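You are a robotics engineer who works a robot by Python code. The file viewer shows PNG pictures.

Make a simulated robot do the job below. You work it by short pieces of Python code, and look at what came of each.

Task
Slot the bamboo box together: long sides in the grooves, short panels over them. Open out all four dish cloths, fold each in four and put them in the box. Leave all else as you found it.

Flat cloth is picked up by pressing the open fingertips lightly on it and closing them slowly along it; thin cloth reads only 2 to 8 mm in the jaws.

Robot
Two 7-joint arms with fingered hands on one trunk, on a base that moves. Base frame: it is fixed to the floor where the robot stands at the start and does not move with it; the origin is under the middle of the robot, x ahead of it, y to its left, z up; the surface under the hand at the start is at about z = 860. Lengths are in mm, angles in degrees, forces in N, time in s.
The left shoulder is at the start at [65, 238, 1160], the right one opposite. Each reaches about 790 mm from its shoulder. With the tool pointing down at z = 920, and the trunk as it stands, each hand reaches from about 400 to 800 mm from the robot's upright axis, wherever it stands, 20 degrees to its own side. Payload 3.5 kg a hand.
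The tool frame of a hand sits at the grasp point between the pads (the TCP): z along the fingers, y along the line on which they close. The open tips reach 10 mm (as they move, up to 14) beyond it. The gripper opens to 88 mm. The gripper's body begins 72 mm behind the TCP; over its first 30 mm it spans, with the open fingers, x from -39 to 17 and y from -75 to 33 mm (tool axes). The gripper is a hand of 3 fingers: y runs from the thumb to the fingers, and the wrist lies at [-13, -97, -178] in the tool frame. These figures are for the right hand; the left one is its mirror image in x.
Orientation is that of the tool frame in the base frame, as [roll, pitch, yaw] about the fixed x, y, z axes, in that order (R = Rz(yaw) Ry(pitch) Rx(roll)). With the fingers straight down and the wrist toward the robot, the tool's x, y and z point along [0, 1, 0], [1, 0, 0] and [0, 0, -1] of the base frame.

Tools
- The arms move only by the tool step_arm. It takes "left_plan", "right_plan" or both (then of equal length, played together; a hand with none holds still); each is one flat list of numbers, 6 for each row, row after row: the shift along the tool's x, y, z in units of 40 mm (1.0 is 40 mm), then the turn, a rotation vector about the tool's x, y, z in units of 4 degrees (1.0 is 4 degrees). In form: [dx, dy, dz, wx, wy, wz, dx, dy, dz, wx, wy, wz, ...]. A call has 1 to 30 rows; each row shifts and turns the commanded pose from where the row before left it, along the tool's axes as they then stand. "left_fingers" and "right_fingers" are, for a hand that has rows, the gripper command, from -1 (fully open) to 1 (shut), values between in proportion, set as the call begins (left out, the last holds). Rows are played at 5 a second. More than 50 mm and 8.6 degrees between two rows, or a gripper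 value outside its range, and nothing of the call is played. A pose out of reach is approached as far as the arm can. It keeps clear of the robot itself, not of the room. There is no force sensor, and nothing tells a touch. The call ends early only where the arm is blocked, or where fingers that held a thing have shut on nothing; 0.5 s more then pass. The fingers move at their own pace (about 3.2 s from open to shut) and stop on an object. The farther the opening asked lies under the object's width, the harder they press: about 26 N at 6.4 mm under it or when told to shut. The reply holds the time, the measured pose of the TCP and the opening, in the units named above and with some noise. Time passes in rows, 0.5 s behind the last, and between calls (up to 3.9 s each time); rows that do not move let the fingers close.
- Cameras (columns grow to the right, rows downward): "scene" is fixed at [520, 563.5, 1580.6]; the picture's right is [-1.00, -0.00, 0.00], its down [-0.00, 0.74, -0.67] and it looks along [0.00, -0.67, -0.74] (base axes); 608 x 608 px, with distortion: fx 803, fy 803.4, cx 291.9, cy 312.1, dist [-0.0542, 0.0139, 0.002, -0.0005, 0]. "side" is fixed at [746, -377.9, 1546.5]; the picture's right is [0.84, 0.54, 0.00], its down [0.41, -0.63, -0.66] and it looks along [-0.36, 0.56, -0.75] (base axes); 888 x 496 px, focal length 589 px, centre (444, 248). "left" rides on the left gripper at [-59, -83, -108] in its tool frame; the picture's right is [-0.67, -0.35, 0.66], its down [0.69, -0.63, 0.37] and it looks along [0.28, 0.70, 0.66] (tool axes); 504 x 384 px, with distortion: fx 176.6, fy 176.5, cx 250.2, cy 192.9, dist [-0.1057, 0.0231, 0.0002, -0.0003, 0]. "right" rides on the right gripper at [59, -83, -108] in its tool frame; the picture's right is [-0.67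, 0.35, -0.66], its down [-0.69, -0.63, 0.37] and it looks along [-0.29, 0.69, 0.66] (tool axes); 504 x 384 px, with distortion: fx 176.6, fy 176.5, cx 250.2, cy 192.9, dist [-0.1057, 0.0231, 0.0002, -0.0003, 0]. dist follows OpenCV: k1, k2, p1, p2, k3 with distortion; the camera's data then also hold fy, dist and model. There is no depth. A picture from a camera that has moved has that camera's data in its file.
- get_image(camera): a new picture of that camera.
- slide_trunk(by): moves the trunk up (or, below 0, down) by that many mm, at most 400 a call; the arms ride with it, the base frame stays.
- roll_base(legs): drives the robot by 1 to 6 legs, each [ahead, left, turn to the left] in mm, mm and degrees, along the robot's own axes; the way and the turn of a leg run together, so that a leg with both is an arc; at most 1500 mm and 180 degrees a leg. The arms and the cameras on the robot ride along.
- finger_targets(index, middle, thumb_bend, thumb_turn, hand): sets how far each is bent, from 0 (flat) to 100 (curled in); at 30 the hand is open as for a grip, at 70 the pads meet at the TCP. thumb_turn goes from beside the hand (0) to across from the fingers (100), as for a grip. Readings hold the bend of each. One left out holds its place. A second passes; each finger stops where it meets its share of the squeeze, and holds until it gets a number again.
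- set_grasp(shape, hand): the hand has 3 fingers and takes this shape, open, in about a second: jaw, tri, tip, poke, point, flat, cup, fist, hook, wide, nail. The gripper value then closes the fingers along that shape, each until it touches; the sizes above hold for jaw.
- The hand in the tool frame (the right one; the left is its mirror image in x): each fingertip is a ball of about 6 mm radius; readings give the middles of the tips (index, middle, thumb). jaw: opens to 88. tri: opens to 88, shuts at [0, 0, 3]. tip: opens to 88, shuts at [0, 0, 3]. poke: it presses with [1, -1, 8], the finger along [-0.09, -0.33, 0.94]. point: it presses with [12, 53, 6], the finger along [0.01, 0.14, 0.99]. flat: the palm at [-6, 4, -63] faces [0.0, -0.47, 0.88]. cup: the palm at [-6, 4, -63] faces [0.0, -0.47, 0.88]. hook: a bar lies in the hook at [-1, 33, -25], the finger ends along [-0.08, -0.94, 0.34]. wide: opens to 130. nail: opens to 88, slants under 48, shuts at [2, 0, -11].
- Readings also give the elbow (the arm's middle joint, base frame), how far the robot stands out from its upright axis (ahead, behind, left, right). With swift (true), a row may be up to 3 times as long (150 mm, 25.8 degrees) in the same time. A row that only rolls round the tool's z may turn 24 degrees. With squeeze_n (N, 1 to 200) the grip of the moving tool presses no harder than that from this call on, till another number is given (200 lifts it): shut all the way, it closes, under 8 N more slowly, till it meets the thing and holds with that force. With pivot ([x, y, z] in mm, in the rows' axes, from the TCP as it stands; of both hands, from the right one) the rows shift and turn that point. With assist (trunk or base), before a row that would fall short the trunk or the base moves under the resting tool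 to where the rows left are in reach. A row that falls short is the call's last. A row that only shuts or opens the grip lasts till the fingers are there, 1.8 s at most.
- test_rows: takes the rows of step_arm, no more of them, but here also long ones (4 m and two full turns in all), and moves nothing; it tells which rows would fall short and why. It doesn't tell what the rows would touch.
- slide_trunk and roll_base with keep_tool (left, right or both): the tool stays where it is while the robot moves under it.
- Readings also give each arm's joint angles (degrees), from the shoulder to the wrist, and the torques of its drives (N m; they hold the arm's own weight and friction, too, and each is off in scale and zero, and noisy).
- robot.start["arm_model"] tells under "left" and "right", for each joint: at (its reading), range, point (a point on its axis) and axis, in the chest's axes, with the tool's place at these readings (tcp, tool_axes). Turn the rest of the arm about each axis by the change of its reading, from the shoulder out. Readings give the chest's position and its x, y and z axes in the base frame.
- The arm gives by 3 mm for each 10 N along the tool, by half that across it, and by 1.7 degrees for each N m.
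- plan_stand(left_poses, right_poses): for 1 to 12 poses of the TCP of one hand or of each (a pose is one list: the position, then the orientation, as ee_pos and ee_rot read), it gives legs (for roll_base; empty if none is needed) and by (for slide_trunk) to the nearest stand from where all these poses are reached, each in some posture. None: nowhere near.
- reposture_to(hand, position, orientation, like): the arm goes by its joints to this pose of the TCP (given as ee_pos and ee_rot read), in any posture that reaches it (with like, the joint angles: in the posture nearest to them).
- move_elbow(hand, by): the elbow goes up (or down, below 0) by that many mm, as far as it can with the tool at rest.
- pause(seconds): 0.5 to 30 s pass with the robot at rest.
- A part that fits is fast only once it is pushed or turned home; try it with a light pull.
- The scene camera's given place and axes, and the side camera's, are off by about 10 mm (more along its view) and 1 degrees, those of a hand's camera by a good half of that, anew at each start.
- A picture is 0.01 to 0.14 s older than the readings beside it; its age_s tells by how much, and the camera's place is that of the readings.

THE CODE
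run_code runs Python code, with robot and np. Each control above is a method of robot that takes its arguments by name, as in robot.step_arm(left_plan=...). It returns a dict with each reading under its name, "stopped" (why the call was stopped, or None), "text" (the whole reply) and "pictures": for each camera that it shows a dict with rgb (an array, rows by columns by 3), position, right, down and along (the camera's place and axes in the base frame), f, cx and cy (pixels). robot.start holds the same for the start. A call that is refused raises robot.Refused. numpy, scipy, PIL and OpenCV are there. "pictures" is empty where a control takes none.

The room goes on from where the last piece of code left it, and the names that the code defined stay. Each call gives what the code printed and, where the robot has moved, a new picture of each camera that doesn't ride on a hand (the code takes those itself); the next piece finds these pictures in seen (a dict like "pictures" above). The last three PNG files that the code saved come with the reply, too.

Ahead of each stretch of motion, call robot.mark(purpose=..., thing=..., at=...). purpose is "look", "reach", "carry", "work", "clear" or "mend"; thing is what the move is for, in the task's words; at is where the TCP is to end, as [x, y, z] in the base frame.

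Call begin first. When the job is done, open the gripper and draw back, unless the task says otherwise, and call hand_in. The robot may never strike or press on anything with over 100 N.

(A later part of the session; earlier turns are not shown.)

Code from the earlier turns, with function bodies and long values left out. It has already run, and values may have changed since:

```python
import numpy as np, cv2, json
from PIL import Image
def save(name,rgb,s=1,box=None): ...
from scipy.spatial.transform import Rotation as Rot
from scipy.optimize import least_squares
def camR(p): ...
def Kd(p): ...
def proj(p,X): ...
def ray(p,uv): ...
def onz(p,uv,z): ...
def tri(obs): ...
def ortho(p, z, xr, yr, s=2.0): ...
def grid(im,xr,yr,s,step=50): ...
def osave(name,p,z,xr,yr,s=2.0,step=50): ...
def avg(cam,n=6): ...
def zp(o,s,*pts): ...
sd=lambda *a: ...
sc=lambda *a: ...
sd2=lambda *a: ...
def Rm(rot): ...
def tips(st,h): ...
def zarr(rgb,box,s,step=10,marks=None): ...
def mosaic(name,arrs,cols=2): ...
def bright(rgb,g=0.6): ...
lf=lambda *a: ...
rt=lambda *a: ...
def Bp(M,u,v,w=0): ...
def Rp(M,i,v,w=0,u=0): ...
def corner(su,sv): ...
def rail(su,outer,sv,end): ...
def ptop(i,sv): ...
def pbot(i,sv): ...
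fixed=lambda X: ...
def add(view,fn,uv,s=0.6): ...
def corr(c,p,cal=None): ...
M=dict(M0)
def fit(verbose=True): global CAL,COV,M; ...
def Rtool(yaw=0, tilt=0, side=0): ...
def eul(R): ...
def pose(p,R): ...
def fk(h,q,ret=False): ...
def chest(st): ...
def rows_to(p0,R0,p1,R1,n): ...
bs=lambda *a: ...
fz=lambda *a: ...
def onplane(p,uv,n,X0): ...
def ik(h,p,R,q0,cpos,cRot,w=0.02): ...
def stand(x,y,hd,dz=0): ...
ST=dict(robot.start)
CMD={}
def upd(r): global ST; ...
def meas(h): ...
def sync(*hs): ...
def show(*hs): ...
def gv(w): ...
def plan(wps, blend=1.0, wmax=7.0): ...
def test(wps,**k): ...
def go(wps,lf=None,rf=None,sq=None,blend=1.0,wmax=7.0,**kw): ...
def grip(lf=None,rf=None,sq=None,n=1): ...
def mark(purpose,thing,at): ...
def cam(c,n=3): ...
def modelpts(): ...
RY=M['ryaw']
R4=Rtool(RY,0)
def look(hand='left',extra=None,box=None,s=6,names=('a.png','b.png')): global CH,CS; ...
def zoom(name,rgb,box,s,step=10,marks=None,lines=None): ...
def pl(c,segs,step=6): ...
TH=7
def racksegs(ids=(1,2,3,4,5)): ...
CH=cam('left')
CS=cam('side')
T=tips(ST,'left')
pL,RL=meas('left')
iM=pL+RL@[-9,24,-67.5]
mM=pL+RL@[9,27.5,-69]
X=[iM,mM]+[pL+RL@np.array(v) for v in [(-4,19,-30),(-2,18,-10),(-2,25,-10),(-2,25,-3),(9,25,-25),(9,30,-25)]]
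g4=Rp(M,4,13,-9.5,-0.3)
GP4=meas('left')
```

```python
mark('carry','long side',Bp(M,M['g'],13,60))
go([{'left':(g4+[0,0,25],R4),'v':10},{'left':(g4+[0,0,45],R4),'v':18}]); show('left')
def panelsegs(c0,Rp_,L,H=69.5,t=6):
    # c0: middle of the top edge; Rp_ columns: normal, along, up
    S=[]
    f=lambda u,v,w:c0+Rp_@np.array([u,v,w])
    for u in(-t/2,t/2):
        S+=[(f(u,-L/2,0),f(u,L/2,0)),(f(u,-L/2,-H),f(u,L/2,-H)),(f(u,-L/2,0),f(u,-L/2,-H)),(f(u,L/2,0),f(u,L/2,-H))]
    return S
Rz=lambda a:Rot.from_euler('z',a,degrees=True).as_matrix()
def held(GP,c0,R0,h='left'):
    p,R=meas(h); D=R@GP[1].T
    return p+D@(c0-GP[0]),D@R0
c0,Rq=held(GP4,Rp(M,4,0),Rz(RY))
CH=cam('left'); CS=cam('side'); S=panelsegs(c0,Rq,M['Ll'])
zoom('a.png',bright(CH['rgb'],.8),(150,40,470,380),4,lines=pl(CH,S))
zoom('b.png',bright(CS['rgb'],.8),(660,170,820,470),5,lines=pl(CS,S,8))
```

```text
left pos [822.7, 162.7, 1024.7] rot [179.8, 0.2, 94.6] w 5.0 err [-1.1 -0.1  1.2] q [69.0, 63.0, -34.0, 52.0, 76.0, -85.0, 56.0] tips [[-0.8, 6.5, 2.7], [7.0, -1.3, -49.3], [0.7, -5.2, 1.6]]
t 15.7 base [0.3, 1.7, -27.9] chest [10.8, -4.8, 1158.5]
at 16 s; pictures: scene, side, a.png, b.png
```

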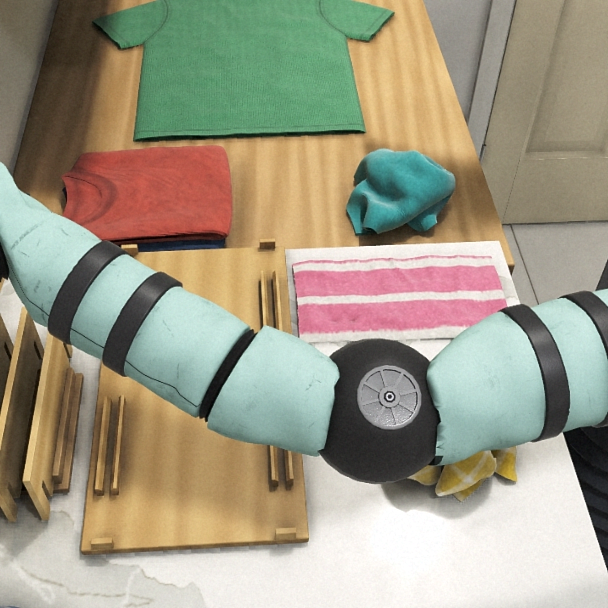

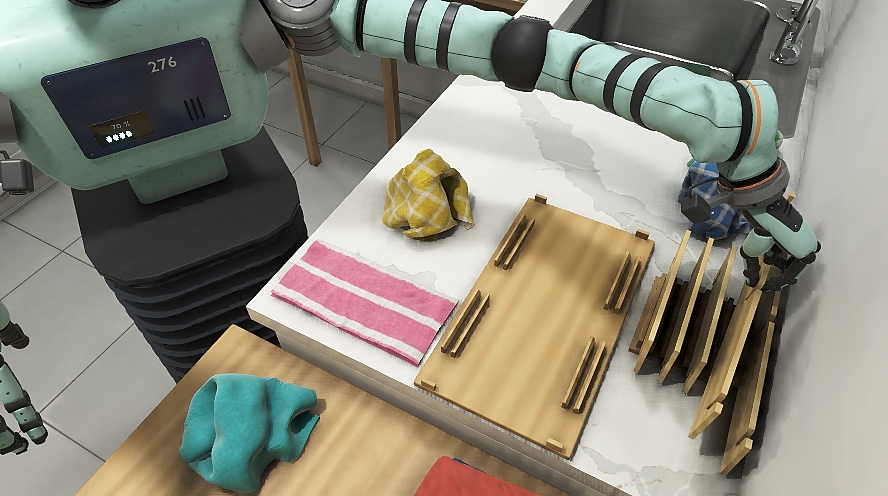

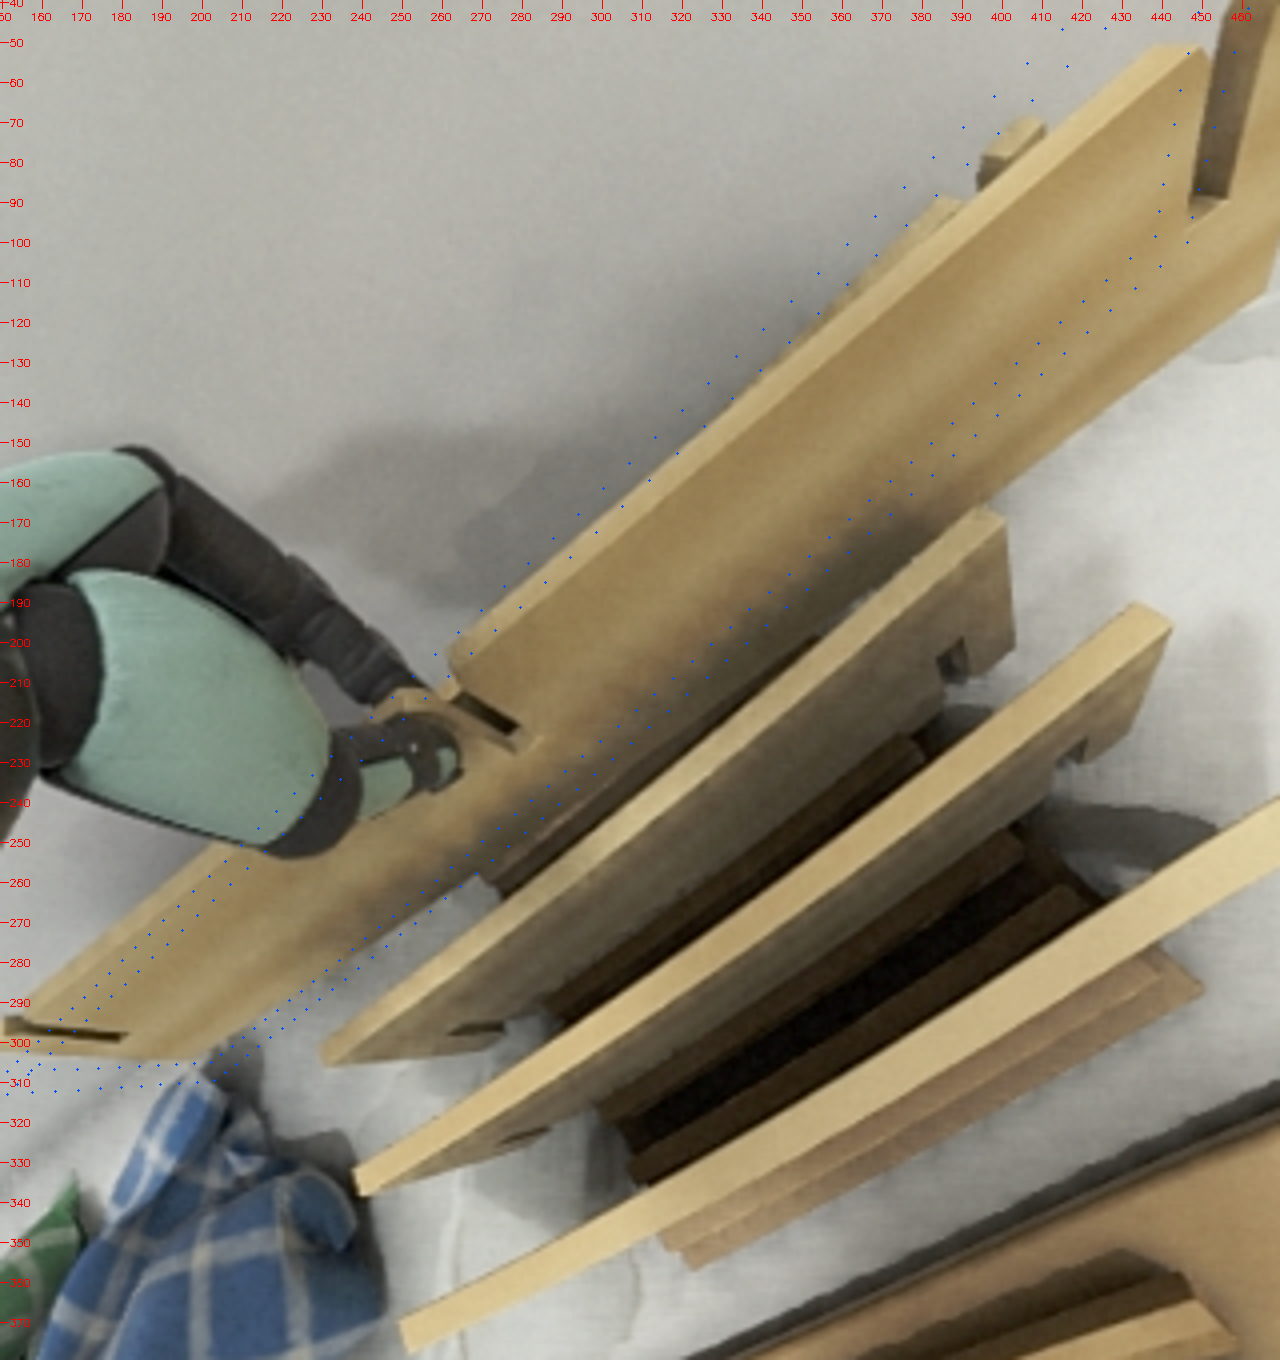

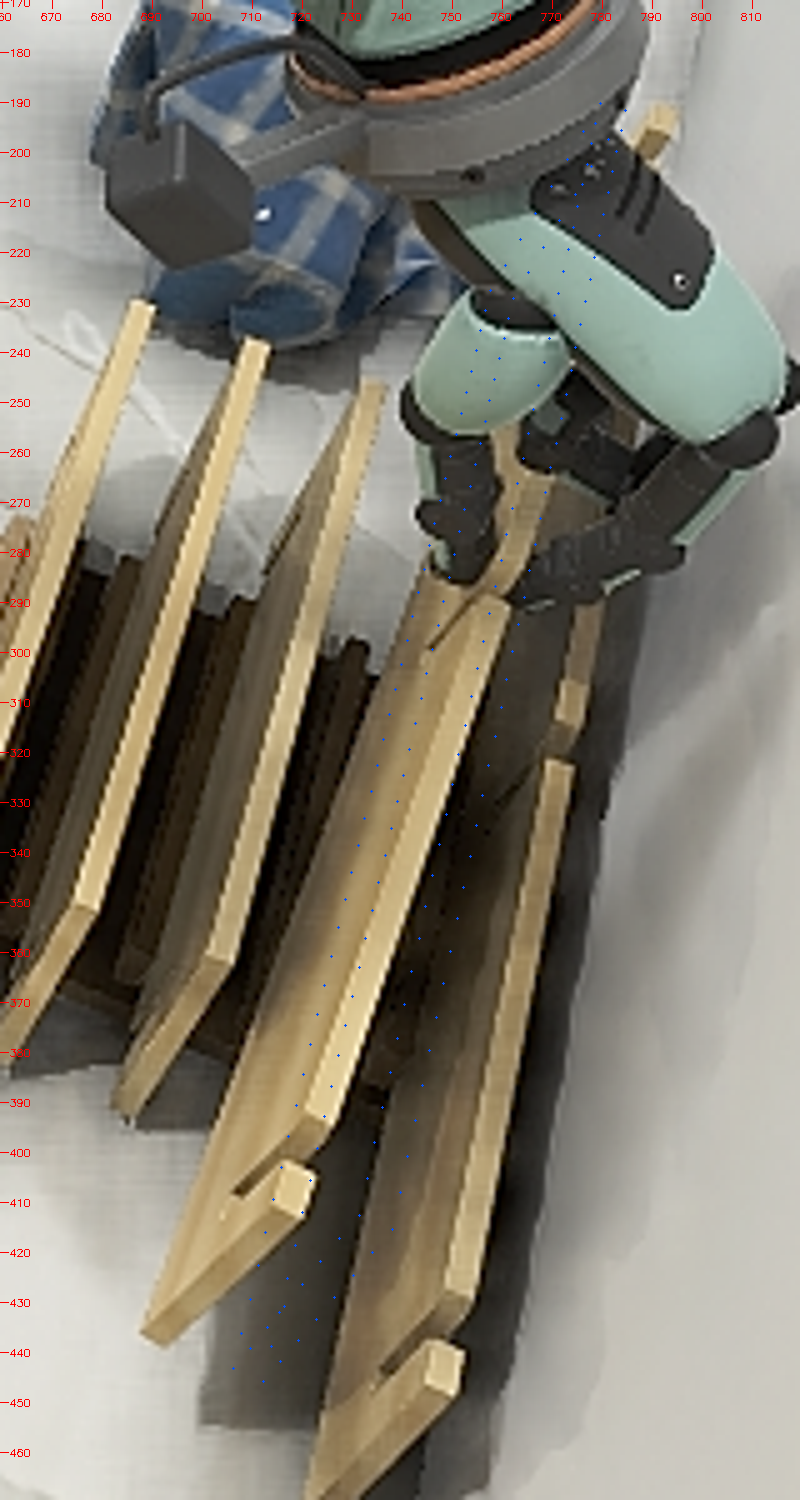

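```python
def fitpose(obs,c0,R0,prior=(5,3,3,6,6,10),verbose=True):
    # obs: (cam, local point or (a,b) local line, uv)
    def un(x): return c0+R0@x[:3],R0@Rot.from_rotvec(x[3:],degrees=True).as_matrix()
    def res(x,det=False):
        c,R=un(x); r=[]
        for cm,l,uv in obs:
            l=np.array(l,float)
            if l.ndim==1: r.append(proj(cm,c+R@l)-uv)
            else:
                a,b=c+R@l[0]-cm['position'],c+R@l[1]-cm['position']; n=np.cross(a,b); n/=np.linalg.norm(n)
                r.append(np.array([ray(cm,uv)[0]@n*cm['f']]))
        if det: return r
        return np.r_[np.concatenate(r)/0.6,x/np.array(prior)]
    s=least_squares(res,np.zeros(6),loss='soft_l1',f_scale=2); c,R=un(s.x)
    if verbose:
        print('delta',s.x.round(2),'sd',np.sqrt(np.diag(np.linalg.inv(s.jac.T@s.jac))).round(2)); print([e.round(1).tolist() for e in res(s.x,True)]); print('c',c.round(1),'eul',eul(R).round(2))
    return c,R
HL=M['Ll']/2; H=69.5
z1=lambda *a: zp((660,170),5,*a); z2=lambda *a: zp((150,40),4,*a)
obs=[(CS,(0,-HL,0),z1((292,1214))),(CS,(0,-HL,-H),z1((152,1338))),(CS,(0,HL,0),z1((667,106))),(CH,(-3,-HL,-H),z2((1267,292))),(CH,(-3,HL,-H),z2((163,1060))),
 (CH,((3,0,0),(3,1,0)),z2((800,340))),(CH,((3,0,0),(3,1,0)),z2((1150,48))),(CH,((-3,0,0),(-3,1,0)),z2((800,372))),(CH,((-3,0,0),(-3,1,0)),z2((1185,57))),(CH,((3,0,0),(3,1,0)),z2((100,945)))]
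c1,R1=fitpose(obs,c0,Rq)
pL,RL=meas('left'); INH=(RL.T@(c1-pL),RL.T@R1)
def tool_for(INH,c,R): 
    Rt=R@INH[1].T; return c-Rt@INH[0],Rt
tgt=tool_for(INH,Bp(M,M['g'],0,H+25),Rz(M['byaw'])); print(tgt[0],eul(tgt[1]))
```

```text
delta [-0.49 -1.51  1.45  2.52  3.68 -3.82] sd [0.51 0.45 0.73 0.23 0.5  0.14]
[[1.0, -0.4], [1.7, 0.5], [1.3, -1.0], [0.4, -0.1], [5.9, 0.9], [0.9], [-0.0], [1.5], [0.2], [-2.4]]
c [ 824.8  148.3 1034.8] eul [2.4  3.76 1.13]
[ 686.98305687  100.24148331 1003.15677686] [176.18688236   2.82297219  98.22913132]
at 16 s; pictures: none, as the robot has not moved
```

```python
tp,tR=tool_for(INH,Bp(M,M['g'],0,H+28),Rz(M['byaw']))
w=[{'left':(g4+[-2,0,92],tR),'v':25},{'left':([712,112,1072],tR),'v':30},{'left':([tp[0],tp[1],1045],tR),'v':25},{'left':(tp,tR),'v':15}]
if test(w):
    go(w); show('left')
def inhand(INH,h='left'):
    p,R=meas(h); return p+R@INH[0],R@INH[1]
c0,Rq=inhand(INH)
CH=cam('left'); CS=cam('side'); CC=cam('scene'); S=panelsegs(c0,Rq,M['Ll'])
zoom('a.png',bright(CH['rgb'],.8),(130,10,504,380),4,lines=pl(CH,S))
zoom('b.png',bright(CS['rgb'],.8),(540,170,720,470),5,lines=pl(CS,S,8))
zoom('c.png',bright(CC['rgb'],.8),(20,170,200,570),4,lines=pl(CC,S,8))
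```

```text
12 rows: every row is in reach
left pos [685.0, 99.9, 1007.3] rot [176.3, 2.8, 98.2] w 4.8 err [-2.  -0.3  1.1] q [53.0, 76.0, -35.0, 103.0, 80.0, -100.0, 103.0] tips [[-2.2, 6.7, 2.8], [7.0, -1.3, -49.3], [0.7, -5.2, 1.6]]
t 18.4 base [0.3, 1.7, -27.9] chest [10.6, -4.7, 1158.5]
at 18 s; pictures: scene, side, a.png, b.png, c.png
```

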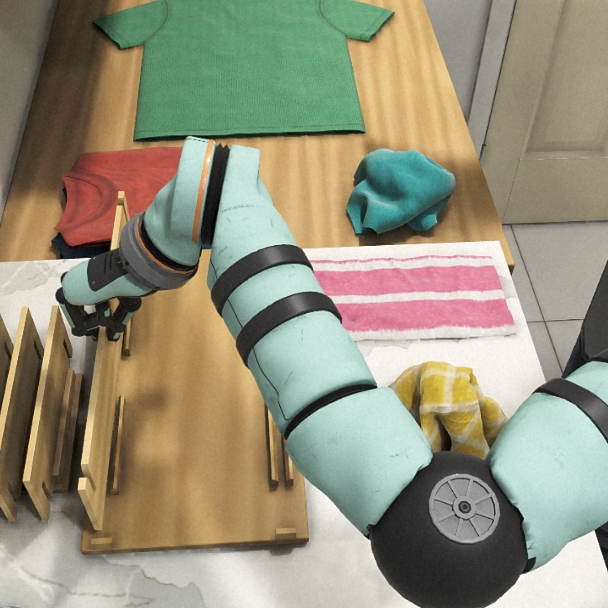

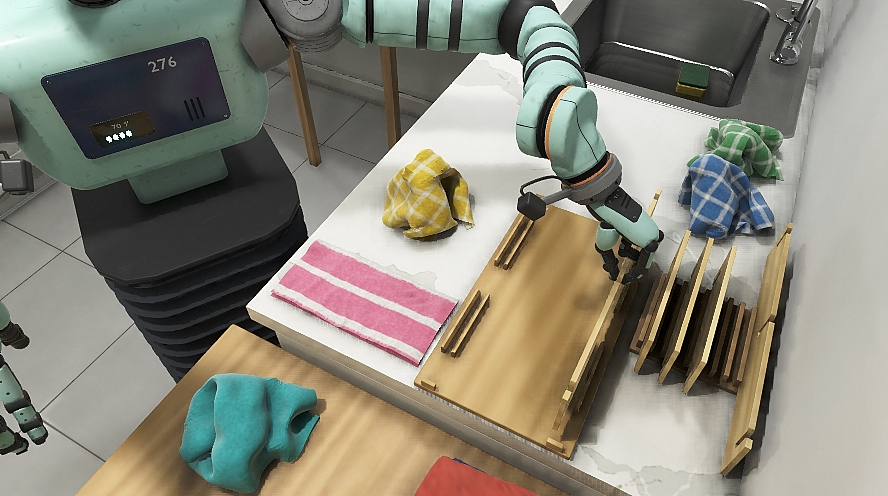

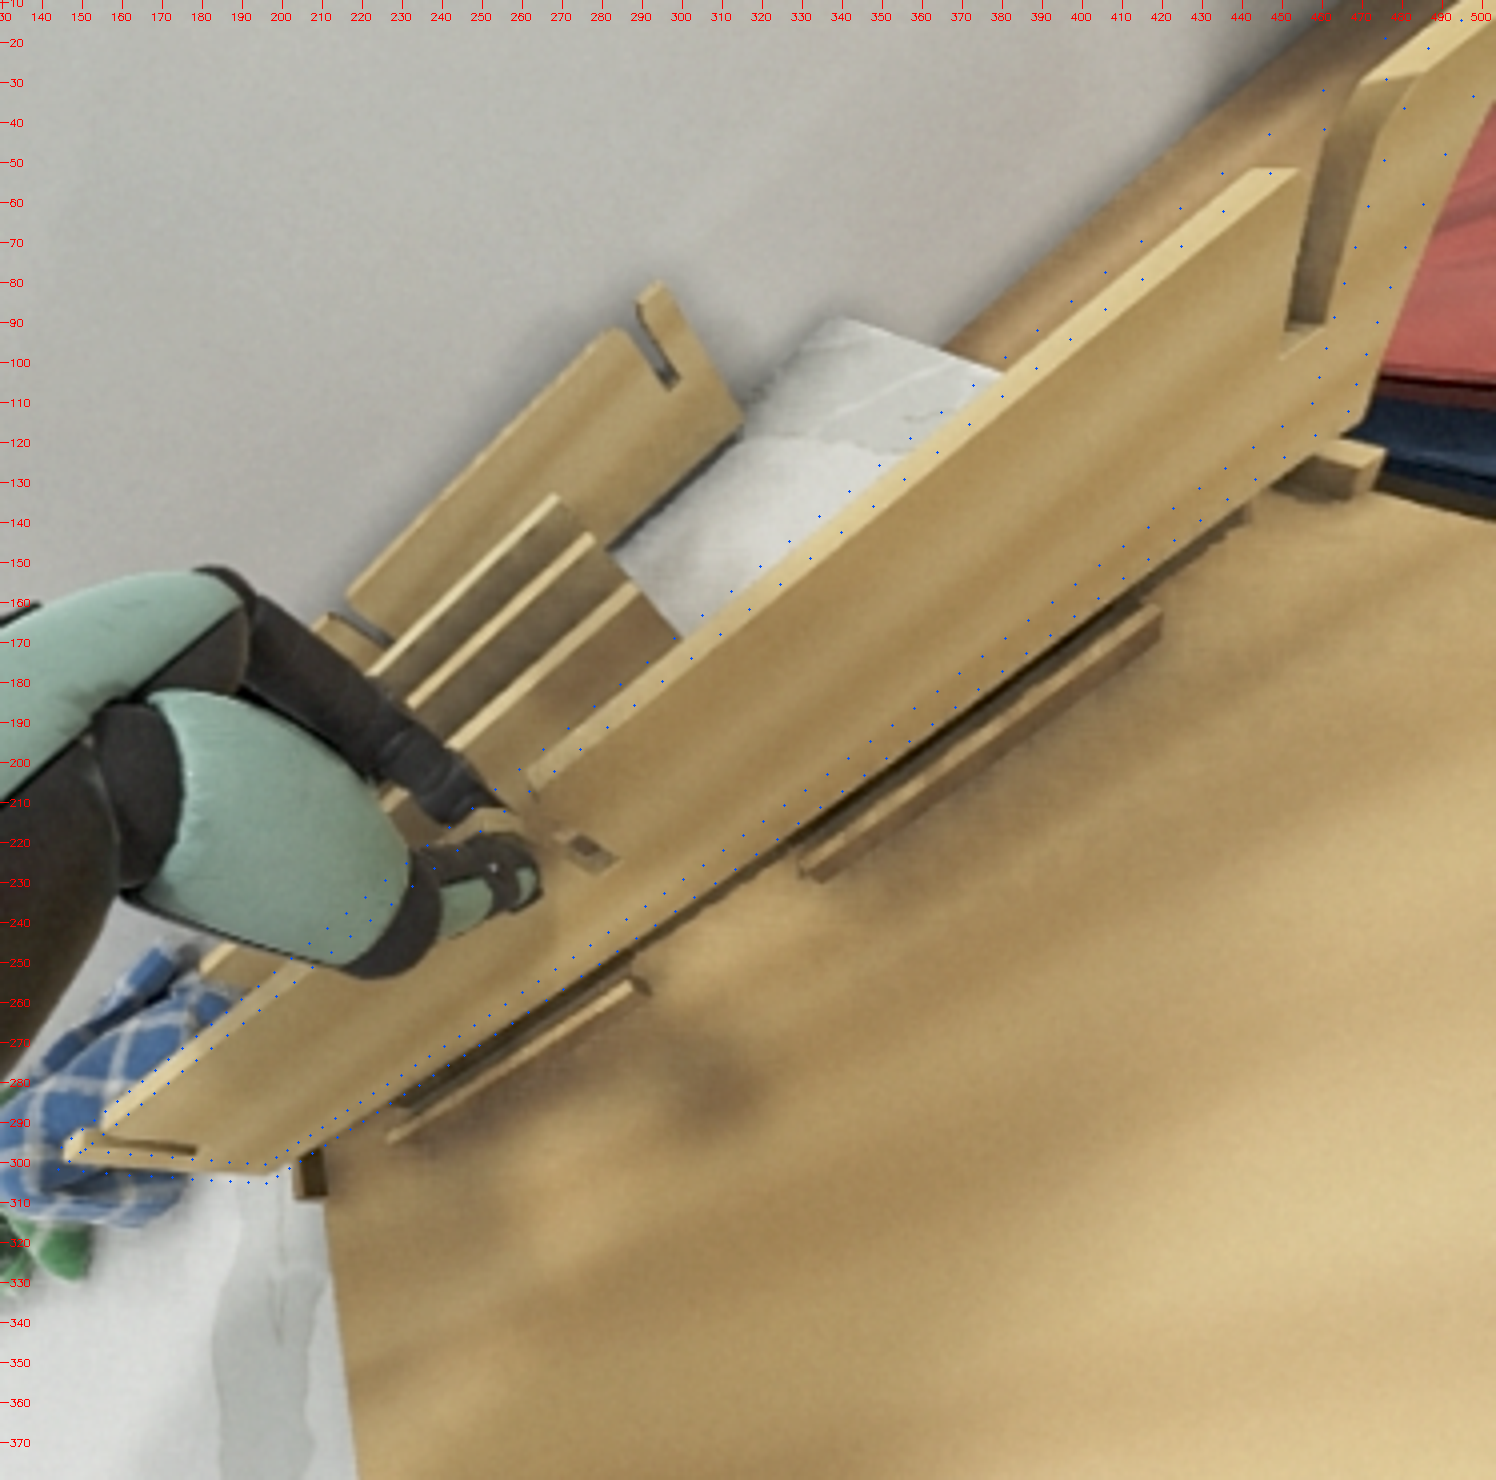

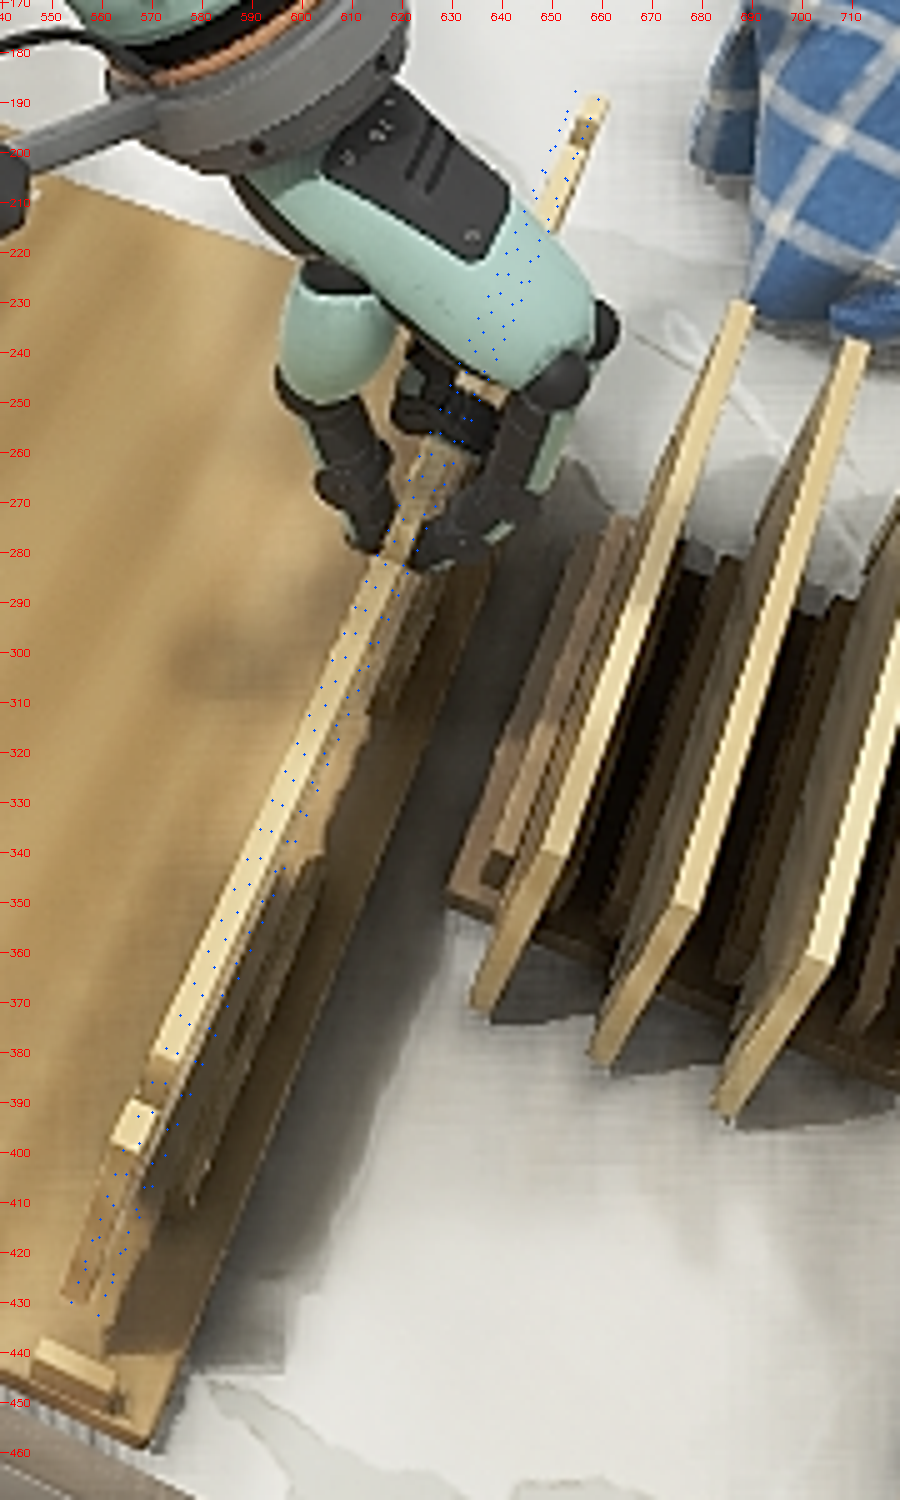

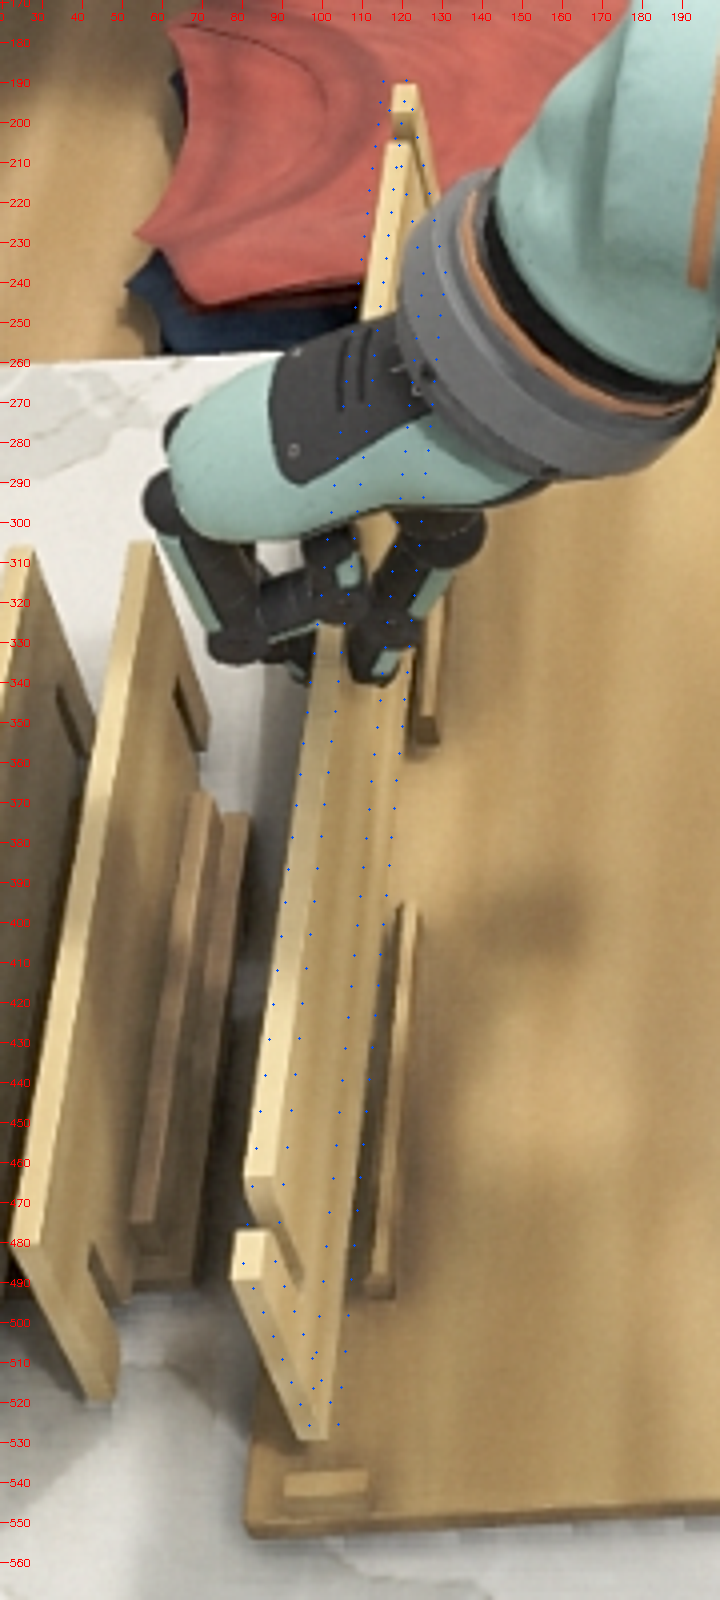

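```python
z1=lambda *a: zp((540,170),5,*a); z2=lambda *a: zp((130,10),4,*a); z3=lambda *a: zp((20,170),4,*a)
def inB(X): return Rz(M['byaw']).T@(np.array(X)-Bp(M,0,0))
for nm,o in {'topR':[(CC,z3((406,84))),(CS,z1((126,1149)))],'topL':[(CC,z3((248,1279))),(CS,z1((597,96)))],
  'stopFR inner near top':[(CS,sd((740,1290))),(CH,z2((1368,470))),(CC,sc((551,110)))],'stopFR outer near top':[(CS,sd((732,1312))),(CH,z2((1385,452))),(CC,sc((549,97)))],
  'stopFL inner near top':[(CS,sd((1178,260))),(CC,sc((448,1269)))],'stopFL outer near top':[(CS,sd((1186,245))),(CC,sc((449,1289)))]}.items():
    X,e=tri(o); print(nm,inB(X).round(1),e)
obs=[(CC,(0,-HL,0),z3((406,84))),(CC,(0,HL,0),z3((248,1279))),(CC,(0,HL,-H),z3((312,1439))),(CS,(0,-HL,0),z1((126,1149))),(CS,(0,-HL,-H),z1((75,1300))),(CS,(0,HL,0),z1((597,96))),
 (CH,(-3,-HL,-H),z2((1364,420))),(CH,(-3,HL,-H),z2((268,1174))),(CH,(-3,HL,0),z2((66,1162)))]
c1,R1=fitpose(obs,c0,Rq)
for v in(-HL,HL):
    print('bottom',inB(c1+R1@[0,v,-H]).round(1),'top',inB(c1+R1@[0,v,0]).round(1))
```

```text
topR [  72.8 -170.3   98.1] [array([-0.1,  0. ]), array([-0.1, -0. ])]
topL [ 78.  173.4  97.3] [array([-0.1,  0. ]), array([-0.1, -0. ])]
stopFR inner near top [  68.3 -173.9   11.6] [array([-0.4, -0.1]), array([-0.1, -0. ]), array([-0.4,  0. ])]
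stopFR outer near top [  69.1 -179.    11.4] [array([ 0.1, -0.1]), array([ 1.2, -0.2]), array([-0.3,  0.2])]
stopFL inner near top [ 68.8 172.3  10.9] [array([0.4, 0.1]), array([ 0.7, -0.1])]
stopFL outer near top [ 68.7 177.5  12.3] [array([-0., -0.]), array([-0.1,  0. ])]
delta [-0.15  1.53 -1.22 -0.42 -0.02 -0.98] sd [0.28 0.3  0.33 0.11 0.33 0.07]
[[0.1, 0.1], [-0.4, -0.6], [0.1, -0.8], [-0.0, -1.0], [-0.3, -0.3], [-0.1, 1.3], [-0.6, 0.1], [0.5, 0.5], [-0.0, 0.1]]
c [ 687.1   87.6 1016.8] eul [-0.4   0.09  3.76]
bottom [  72.4 -170.    29.1] top [  72.5 -169.6   98.6]
bottom [ 78.4 171.8  26.7] top [ 78.5 172.3  96.2]
at 18 s; pictures: none, as the robot has not moved
```

```python
def retarget(c_now,R_now,c_goal,R_goal,h='left'):
    D=R_goal@R_now.T; p,R=CMD[h]; pm,_=meas(h)
    return (c_goal+D@(pm-c_now))+(p-pm),D@R
cN=Bp(M,75.4,1.5,97.6); RN=Rz(M['byaw']-0.9)@Rot.from_euler('x',-0.25,degrees=True).as_matrix()
VC=-0.8
t=retarget(cN,RN,Bp(M,M['g'],VC,H+16),Rz(M['byaw']))
go([{'left':t,'v':8}]); show('left')
HL=171.7
def three(c0,Rq,L,boxes):
    global CH,CS,CC
    CH=cam('left'); CS=cam('side'); CC=cam('scene'); S=panelsegs(c0,Rq,L)
    return S
def ends(c0,Rq,hl,cams,s=8,r=22,name='a.png',ws=(0,-69.5),extra=[]):
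    arrs=[]; S=panelsegs(c0,Rq,2*hl)+extra; print('tiles (origin, scale %d)'%s,end=' ')
    for c in cams:
        for v in(-hl,hl):
            for w_ in ws:
                m=proj(c,c0+Rq@[0,v,w_]).round().astype(int); b=(m[0]-r,m[1]-r,m[0]+r,m[1]+r); print(b[:2],end=' ')
                arrs.append(zoom(None,bright(c['rgb'],.8),b,s,lines=pl(c,S,2)))
    print(); mosaic(name,arrs,2*len(ws))
c0,Rq=Bp(M,M['g'],VC,H+16),Rz(M['byaw'])
CH=cam('left'); CS=cam('side'); CC=cam('scene')
ends(c0,Rq,HL,[CC,CS,CH])
```

```text
left pos [687.8, 97.8, 995.6] rot [176.3, 2.8, 98.7] w 5.0 err [-1.4 -0.3  1.5] q [52.0, 75.0, -35.0, 102.0, 78.0, -100.0, 103.0] tips [[-0.6, 6.7, 2.7], [7.0, -1.3, -49.3], [-0.6, -4.3, 0.7]]
t 19.5 base [0.3, 1.7, -27.9] chest [10.5, -4.7, 1158.5]
tiles (origin, scale 8) (np.int64(96), np.int64(176)) (np.int64(106), np.int64(223)) (np.int64(63), np.int64(472)) (np.int64(79), np.int64(511)) (np.int64(544), np.int64(387)) (np.int64(534), np.int64(417)) (np.int64(634), np.int64(174)) (np.int64(620), np.int64(210)) (np.int64(487), np.int64(-18)) (np.int64(441), np.int64(92)) (np.int64(123), np.int64(278)) (np.int64(174), np.int64(281))
at 19 s; pictures: scene, side, a.png
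```

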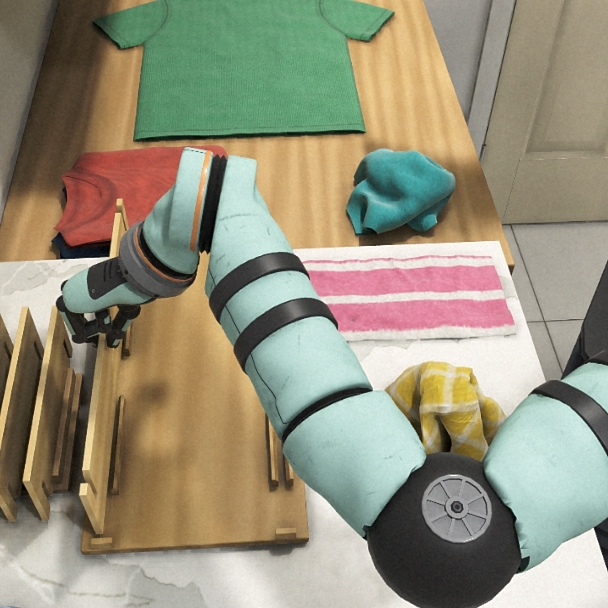

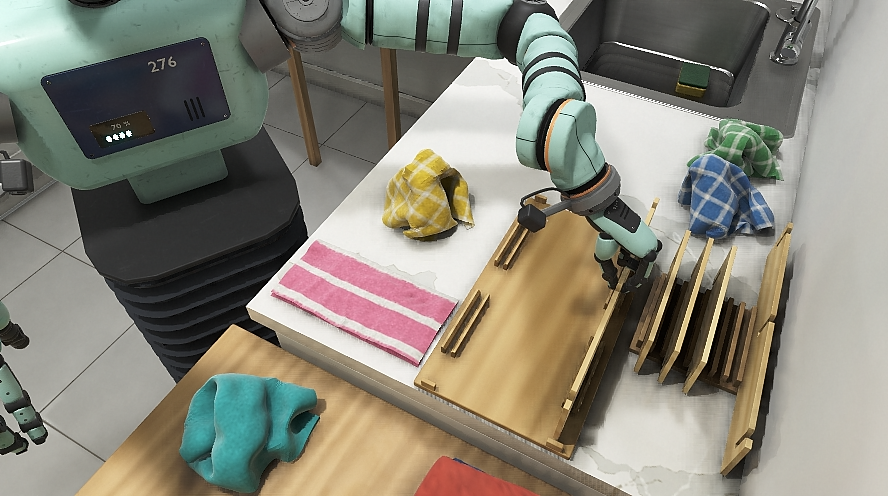

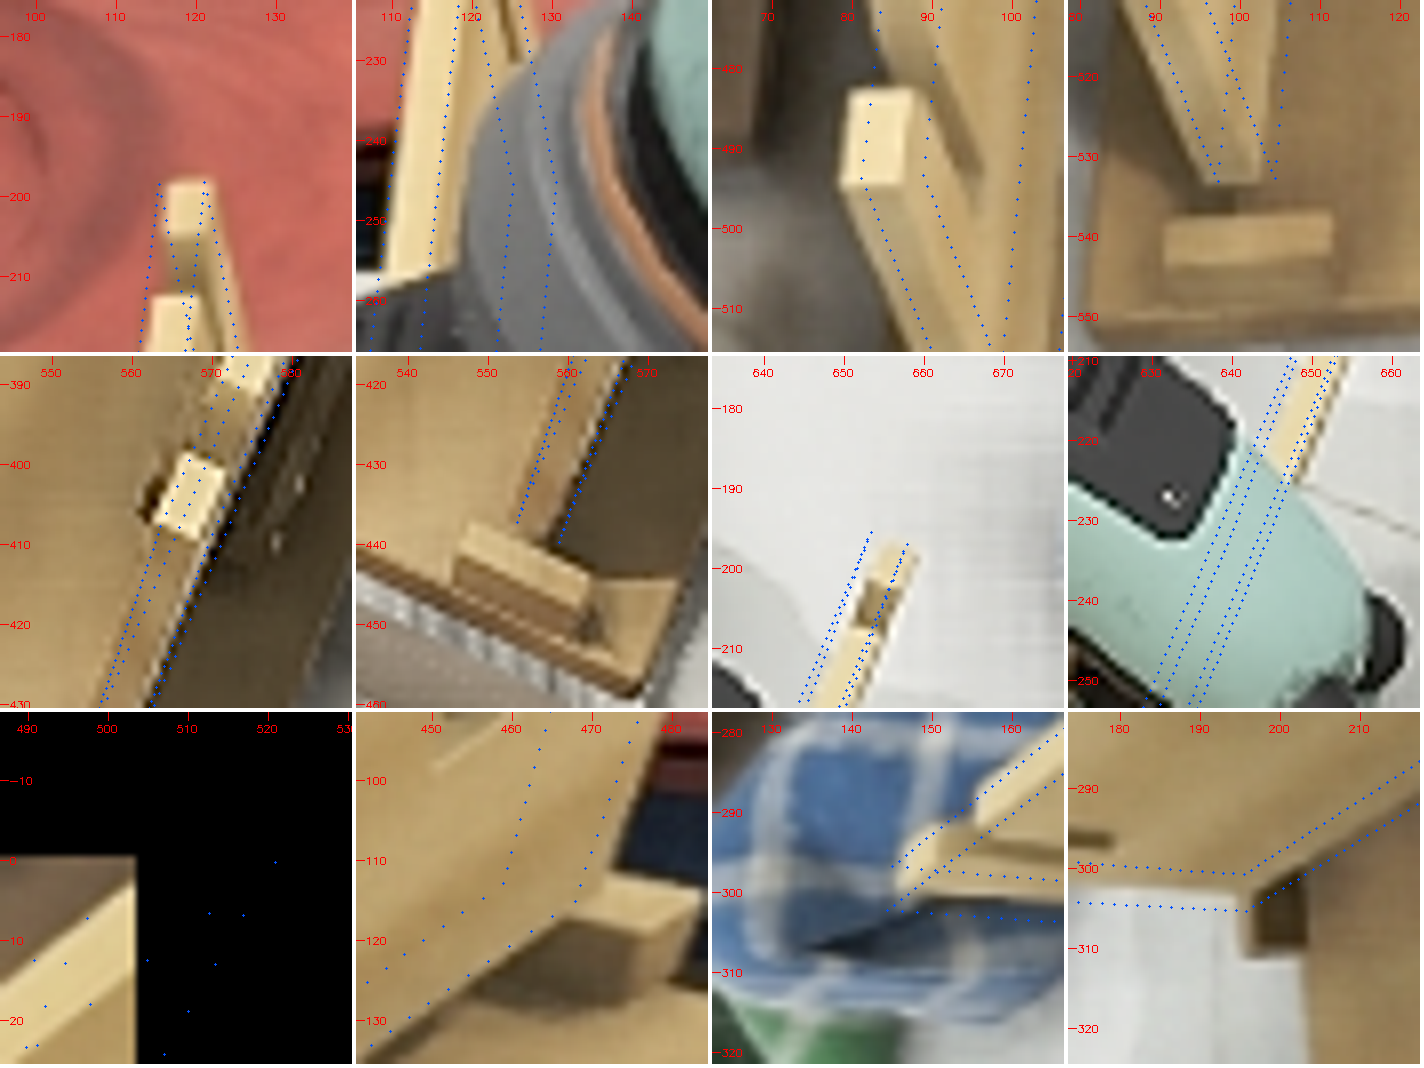

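```python
t1=retarget(Bp(M,M['g']+0.6,VC,H+16),Rz(M['byaw']-0.45),Bp(M,M['g'],VC,H+13),Rz(M['byaw']))
go([{'left':t1,'v':4},{'left':(t1[0]+[0,0,-14.5],t1[1]),'v':5}]); show('left')
c0,Rq=Bp(M,M['g'],VC,H),Rz(M['byaw'])
CH=cam('left'); CS=cam('side'); CC=cam('scene')
ends(c0,Rq,HL,[CC,CS,CH])
```

```text
left pos [686.0, 96.9, 988.5] rot [175.8, 2.9, 99.3] w 5.1 err [-2.5 -1.2 11.9] q [52.0, 74.0, -36.0, 102.0, 76.0, -99.0, 104.0] tips [[-0.6, 6.7, 2.7], [7.0, -1.3, -49.3], [-1.3, -3.5, 0.4]]
t 21.0 base [0.3, 1.7, -27.9] chest [6.6, -5.0, 1158.7]
tiles (origin, scale 8) (np.int64(99), np.int64(188)) (np.int64(108), np.int64(234)) (np.int64(67), np.int64(481)) (np.int64(82), np.int64(519)) (np.int64(542), np.int64(394)) (np.int64(532), np.int64(423)) (np.int64(630), np.int64(183)) (np.int64(617), np.int64(217)) (np.int64(472), np.int64(8)) (np.int64(439), np.int64(101)) (np.int64(130), np.int64(275)) (np.int64(178), np.int64(279))
at 21 s; pictures: scene, side, a.png
```

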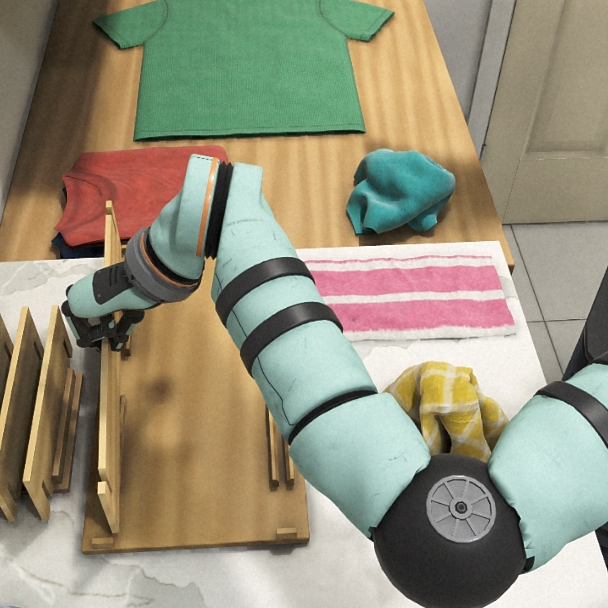

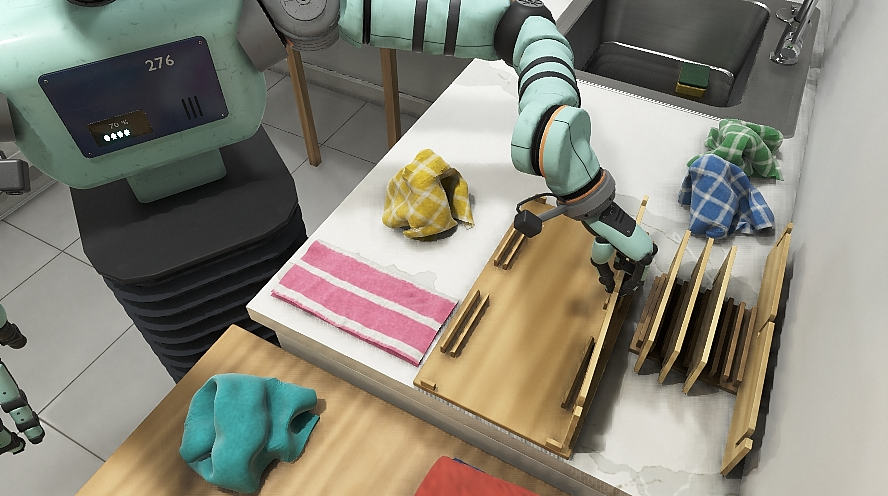

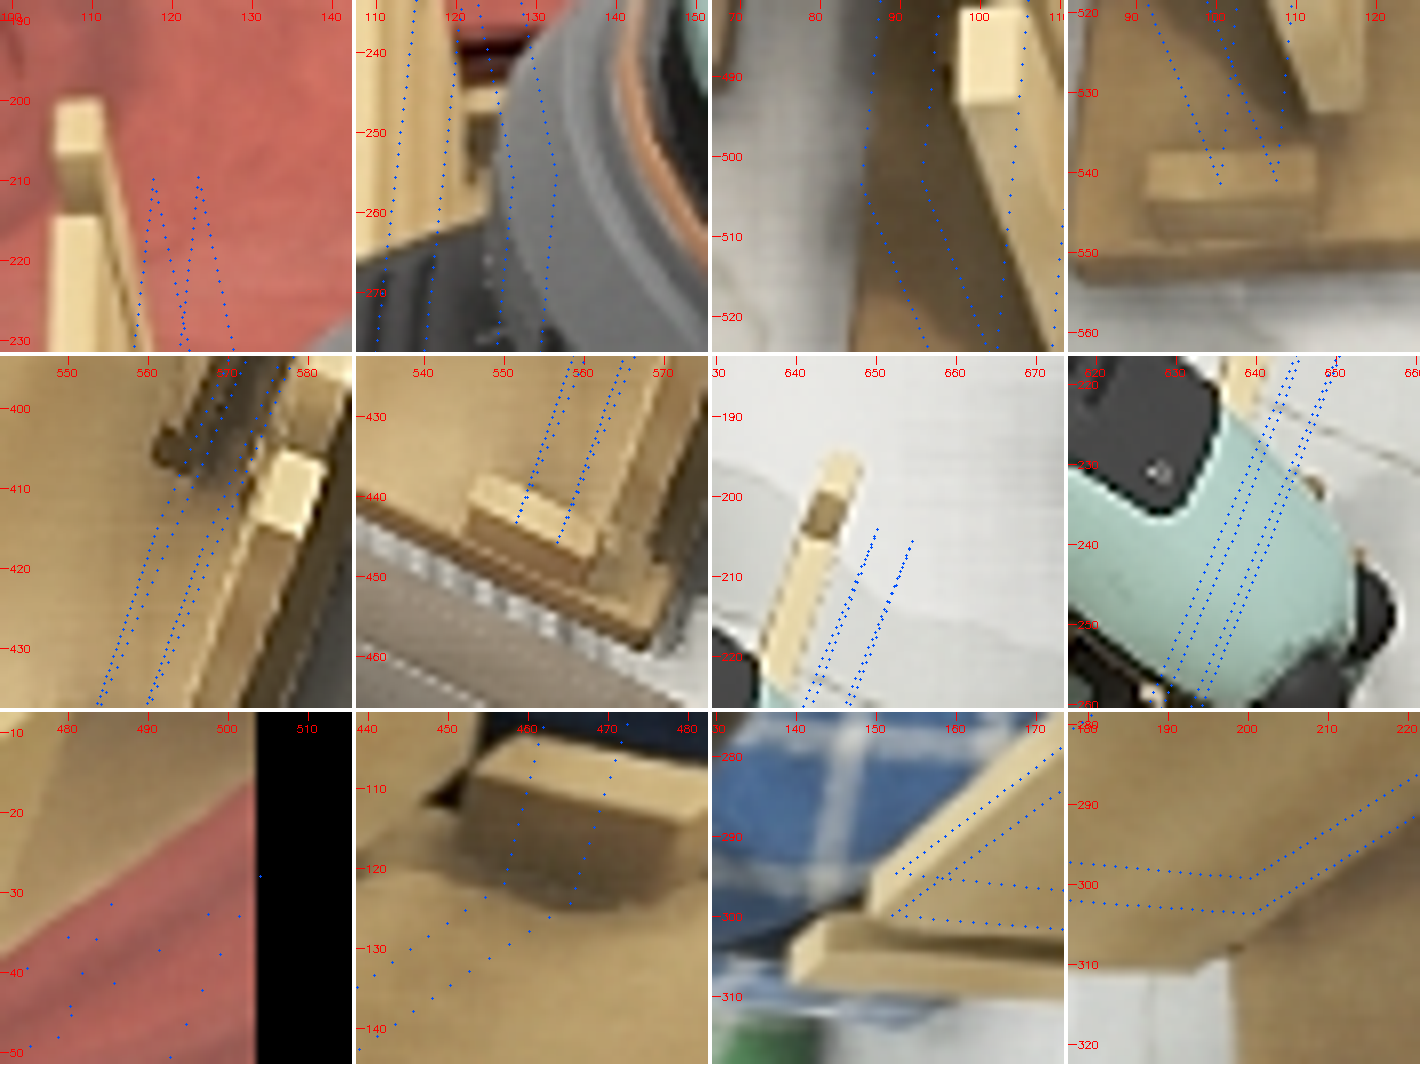

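```python
tile=lambda o,i,j,*a: zp(np.array(o)-np.array([356*j,356*i])/8,8,*a)
X=tri([(CC,tile((99,188),0,0,(79,98))),(CS,tile((542,394),1,0,(281,535)))])[0]; print('topR',inB(X).round(1))
X=tri([(CC,tile((67,481),0,2,(989,102))),(CS,tile((630,183),1,2,(847,454)))])[0]; print('topL',inB(X).round(1))
print(ST['left_joint torques'])
mark('mend','long side',Bp(M,M['g'],13,60))
p,R=CMD['left']
go([{'left':(p+[0,0,15],R),'v':8}]); show('left'); print(ST['left_joint torques'])
c0,Rq=Bp(M,M['g'],VC,H+14),Rz(M['byaw']+2)
CH=cam('left'); CS=cam('side'); CC=cam('scene')
ends(c0,Rq,HL,[CC,CS,CH])
```

```text
topR [  88.6 -173.5   83.4]
topL [ 65.8 170.2  83.6]
[0.2, 4.33, -1.82, -0.7, 1.67, 0.15, -0.1]
left pos [686.9, 97.5, 992.8] rot [176.4, 2.7, 99.2] w 5.0 err [-1.6 -0.6  1.2] q [52.0, 75.0, -36.0, 102.0, 78.0, -100.0, 104.0] tips [[-0.6, 6.7, 2.7], [7.0, -1.3, -49.3], [-0.2, -4.9, 0.8]]
t 22.1 base [0.4, 1.7, -27.9] chest [10.3, -4.7, 1158.4]
[10.23, 10.12, 5.56, 0.48, -0.48, 0.04, 0.17]
tiles (origin, scale 8) (np.int64(91), np.int64(178)) (np.int64(101), np.int64(225)) (np.int64(71), np.int64(472)) (np.int64(86), np.int64(512)) (np.int64(550), np.int64(391)) (np.int64(539), np.int64(420)) (np.int64(629), np.int64(174)) (np.int64(616), np.int64(209)) (np.int64(468), np.int64(-14)) (np.int64(433), np.int64(90)) (np.int64(122), np.int64(281)) (np.int64(173), np.int64(284))
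at 22 s; pictures: scene, side, a.png
```

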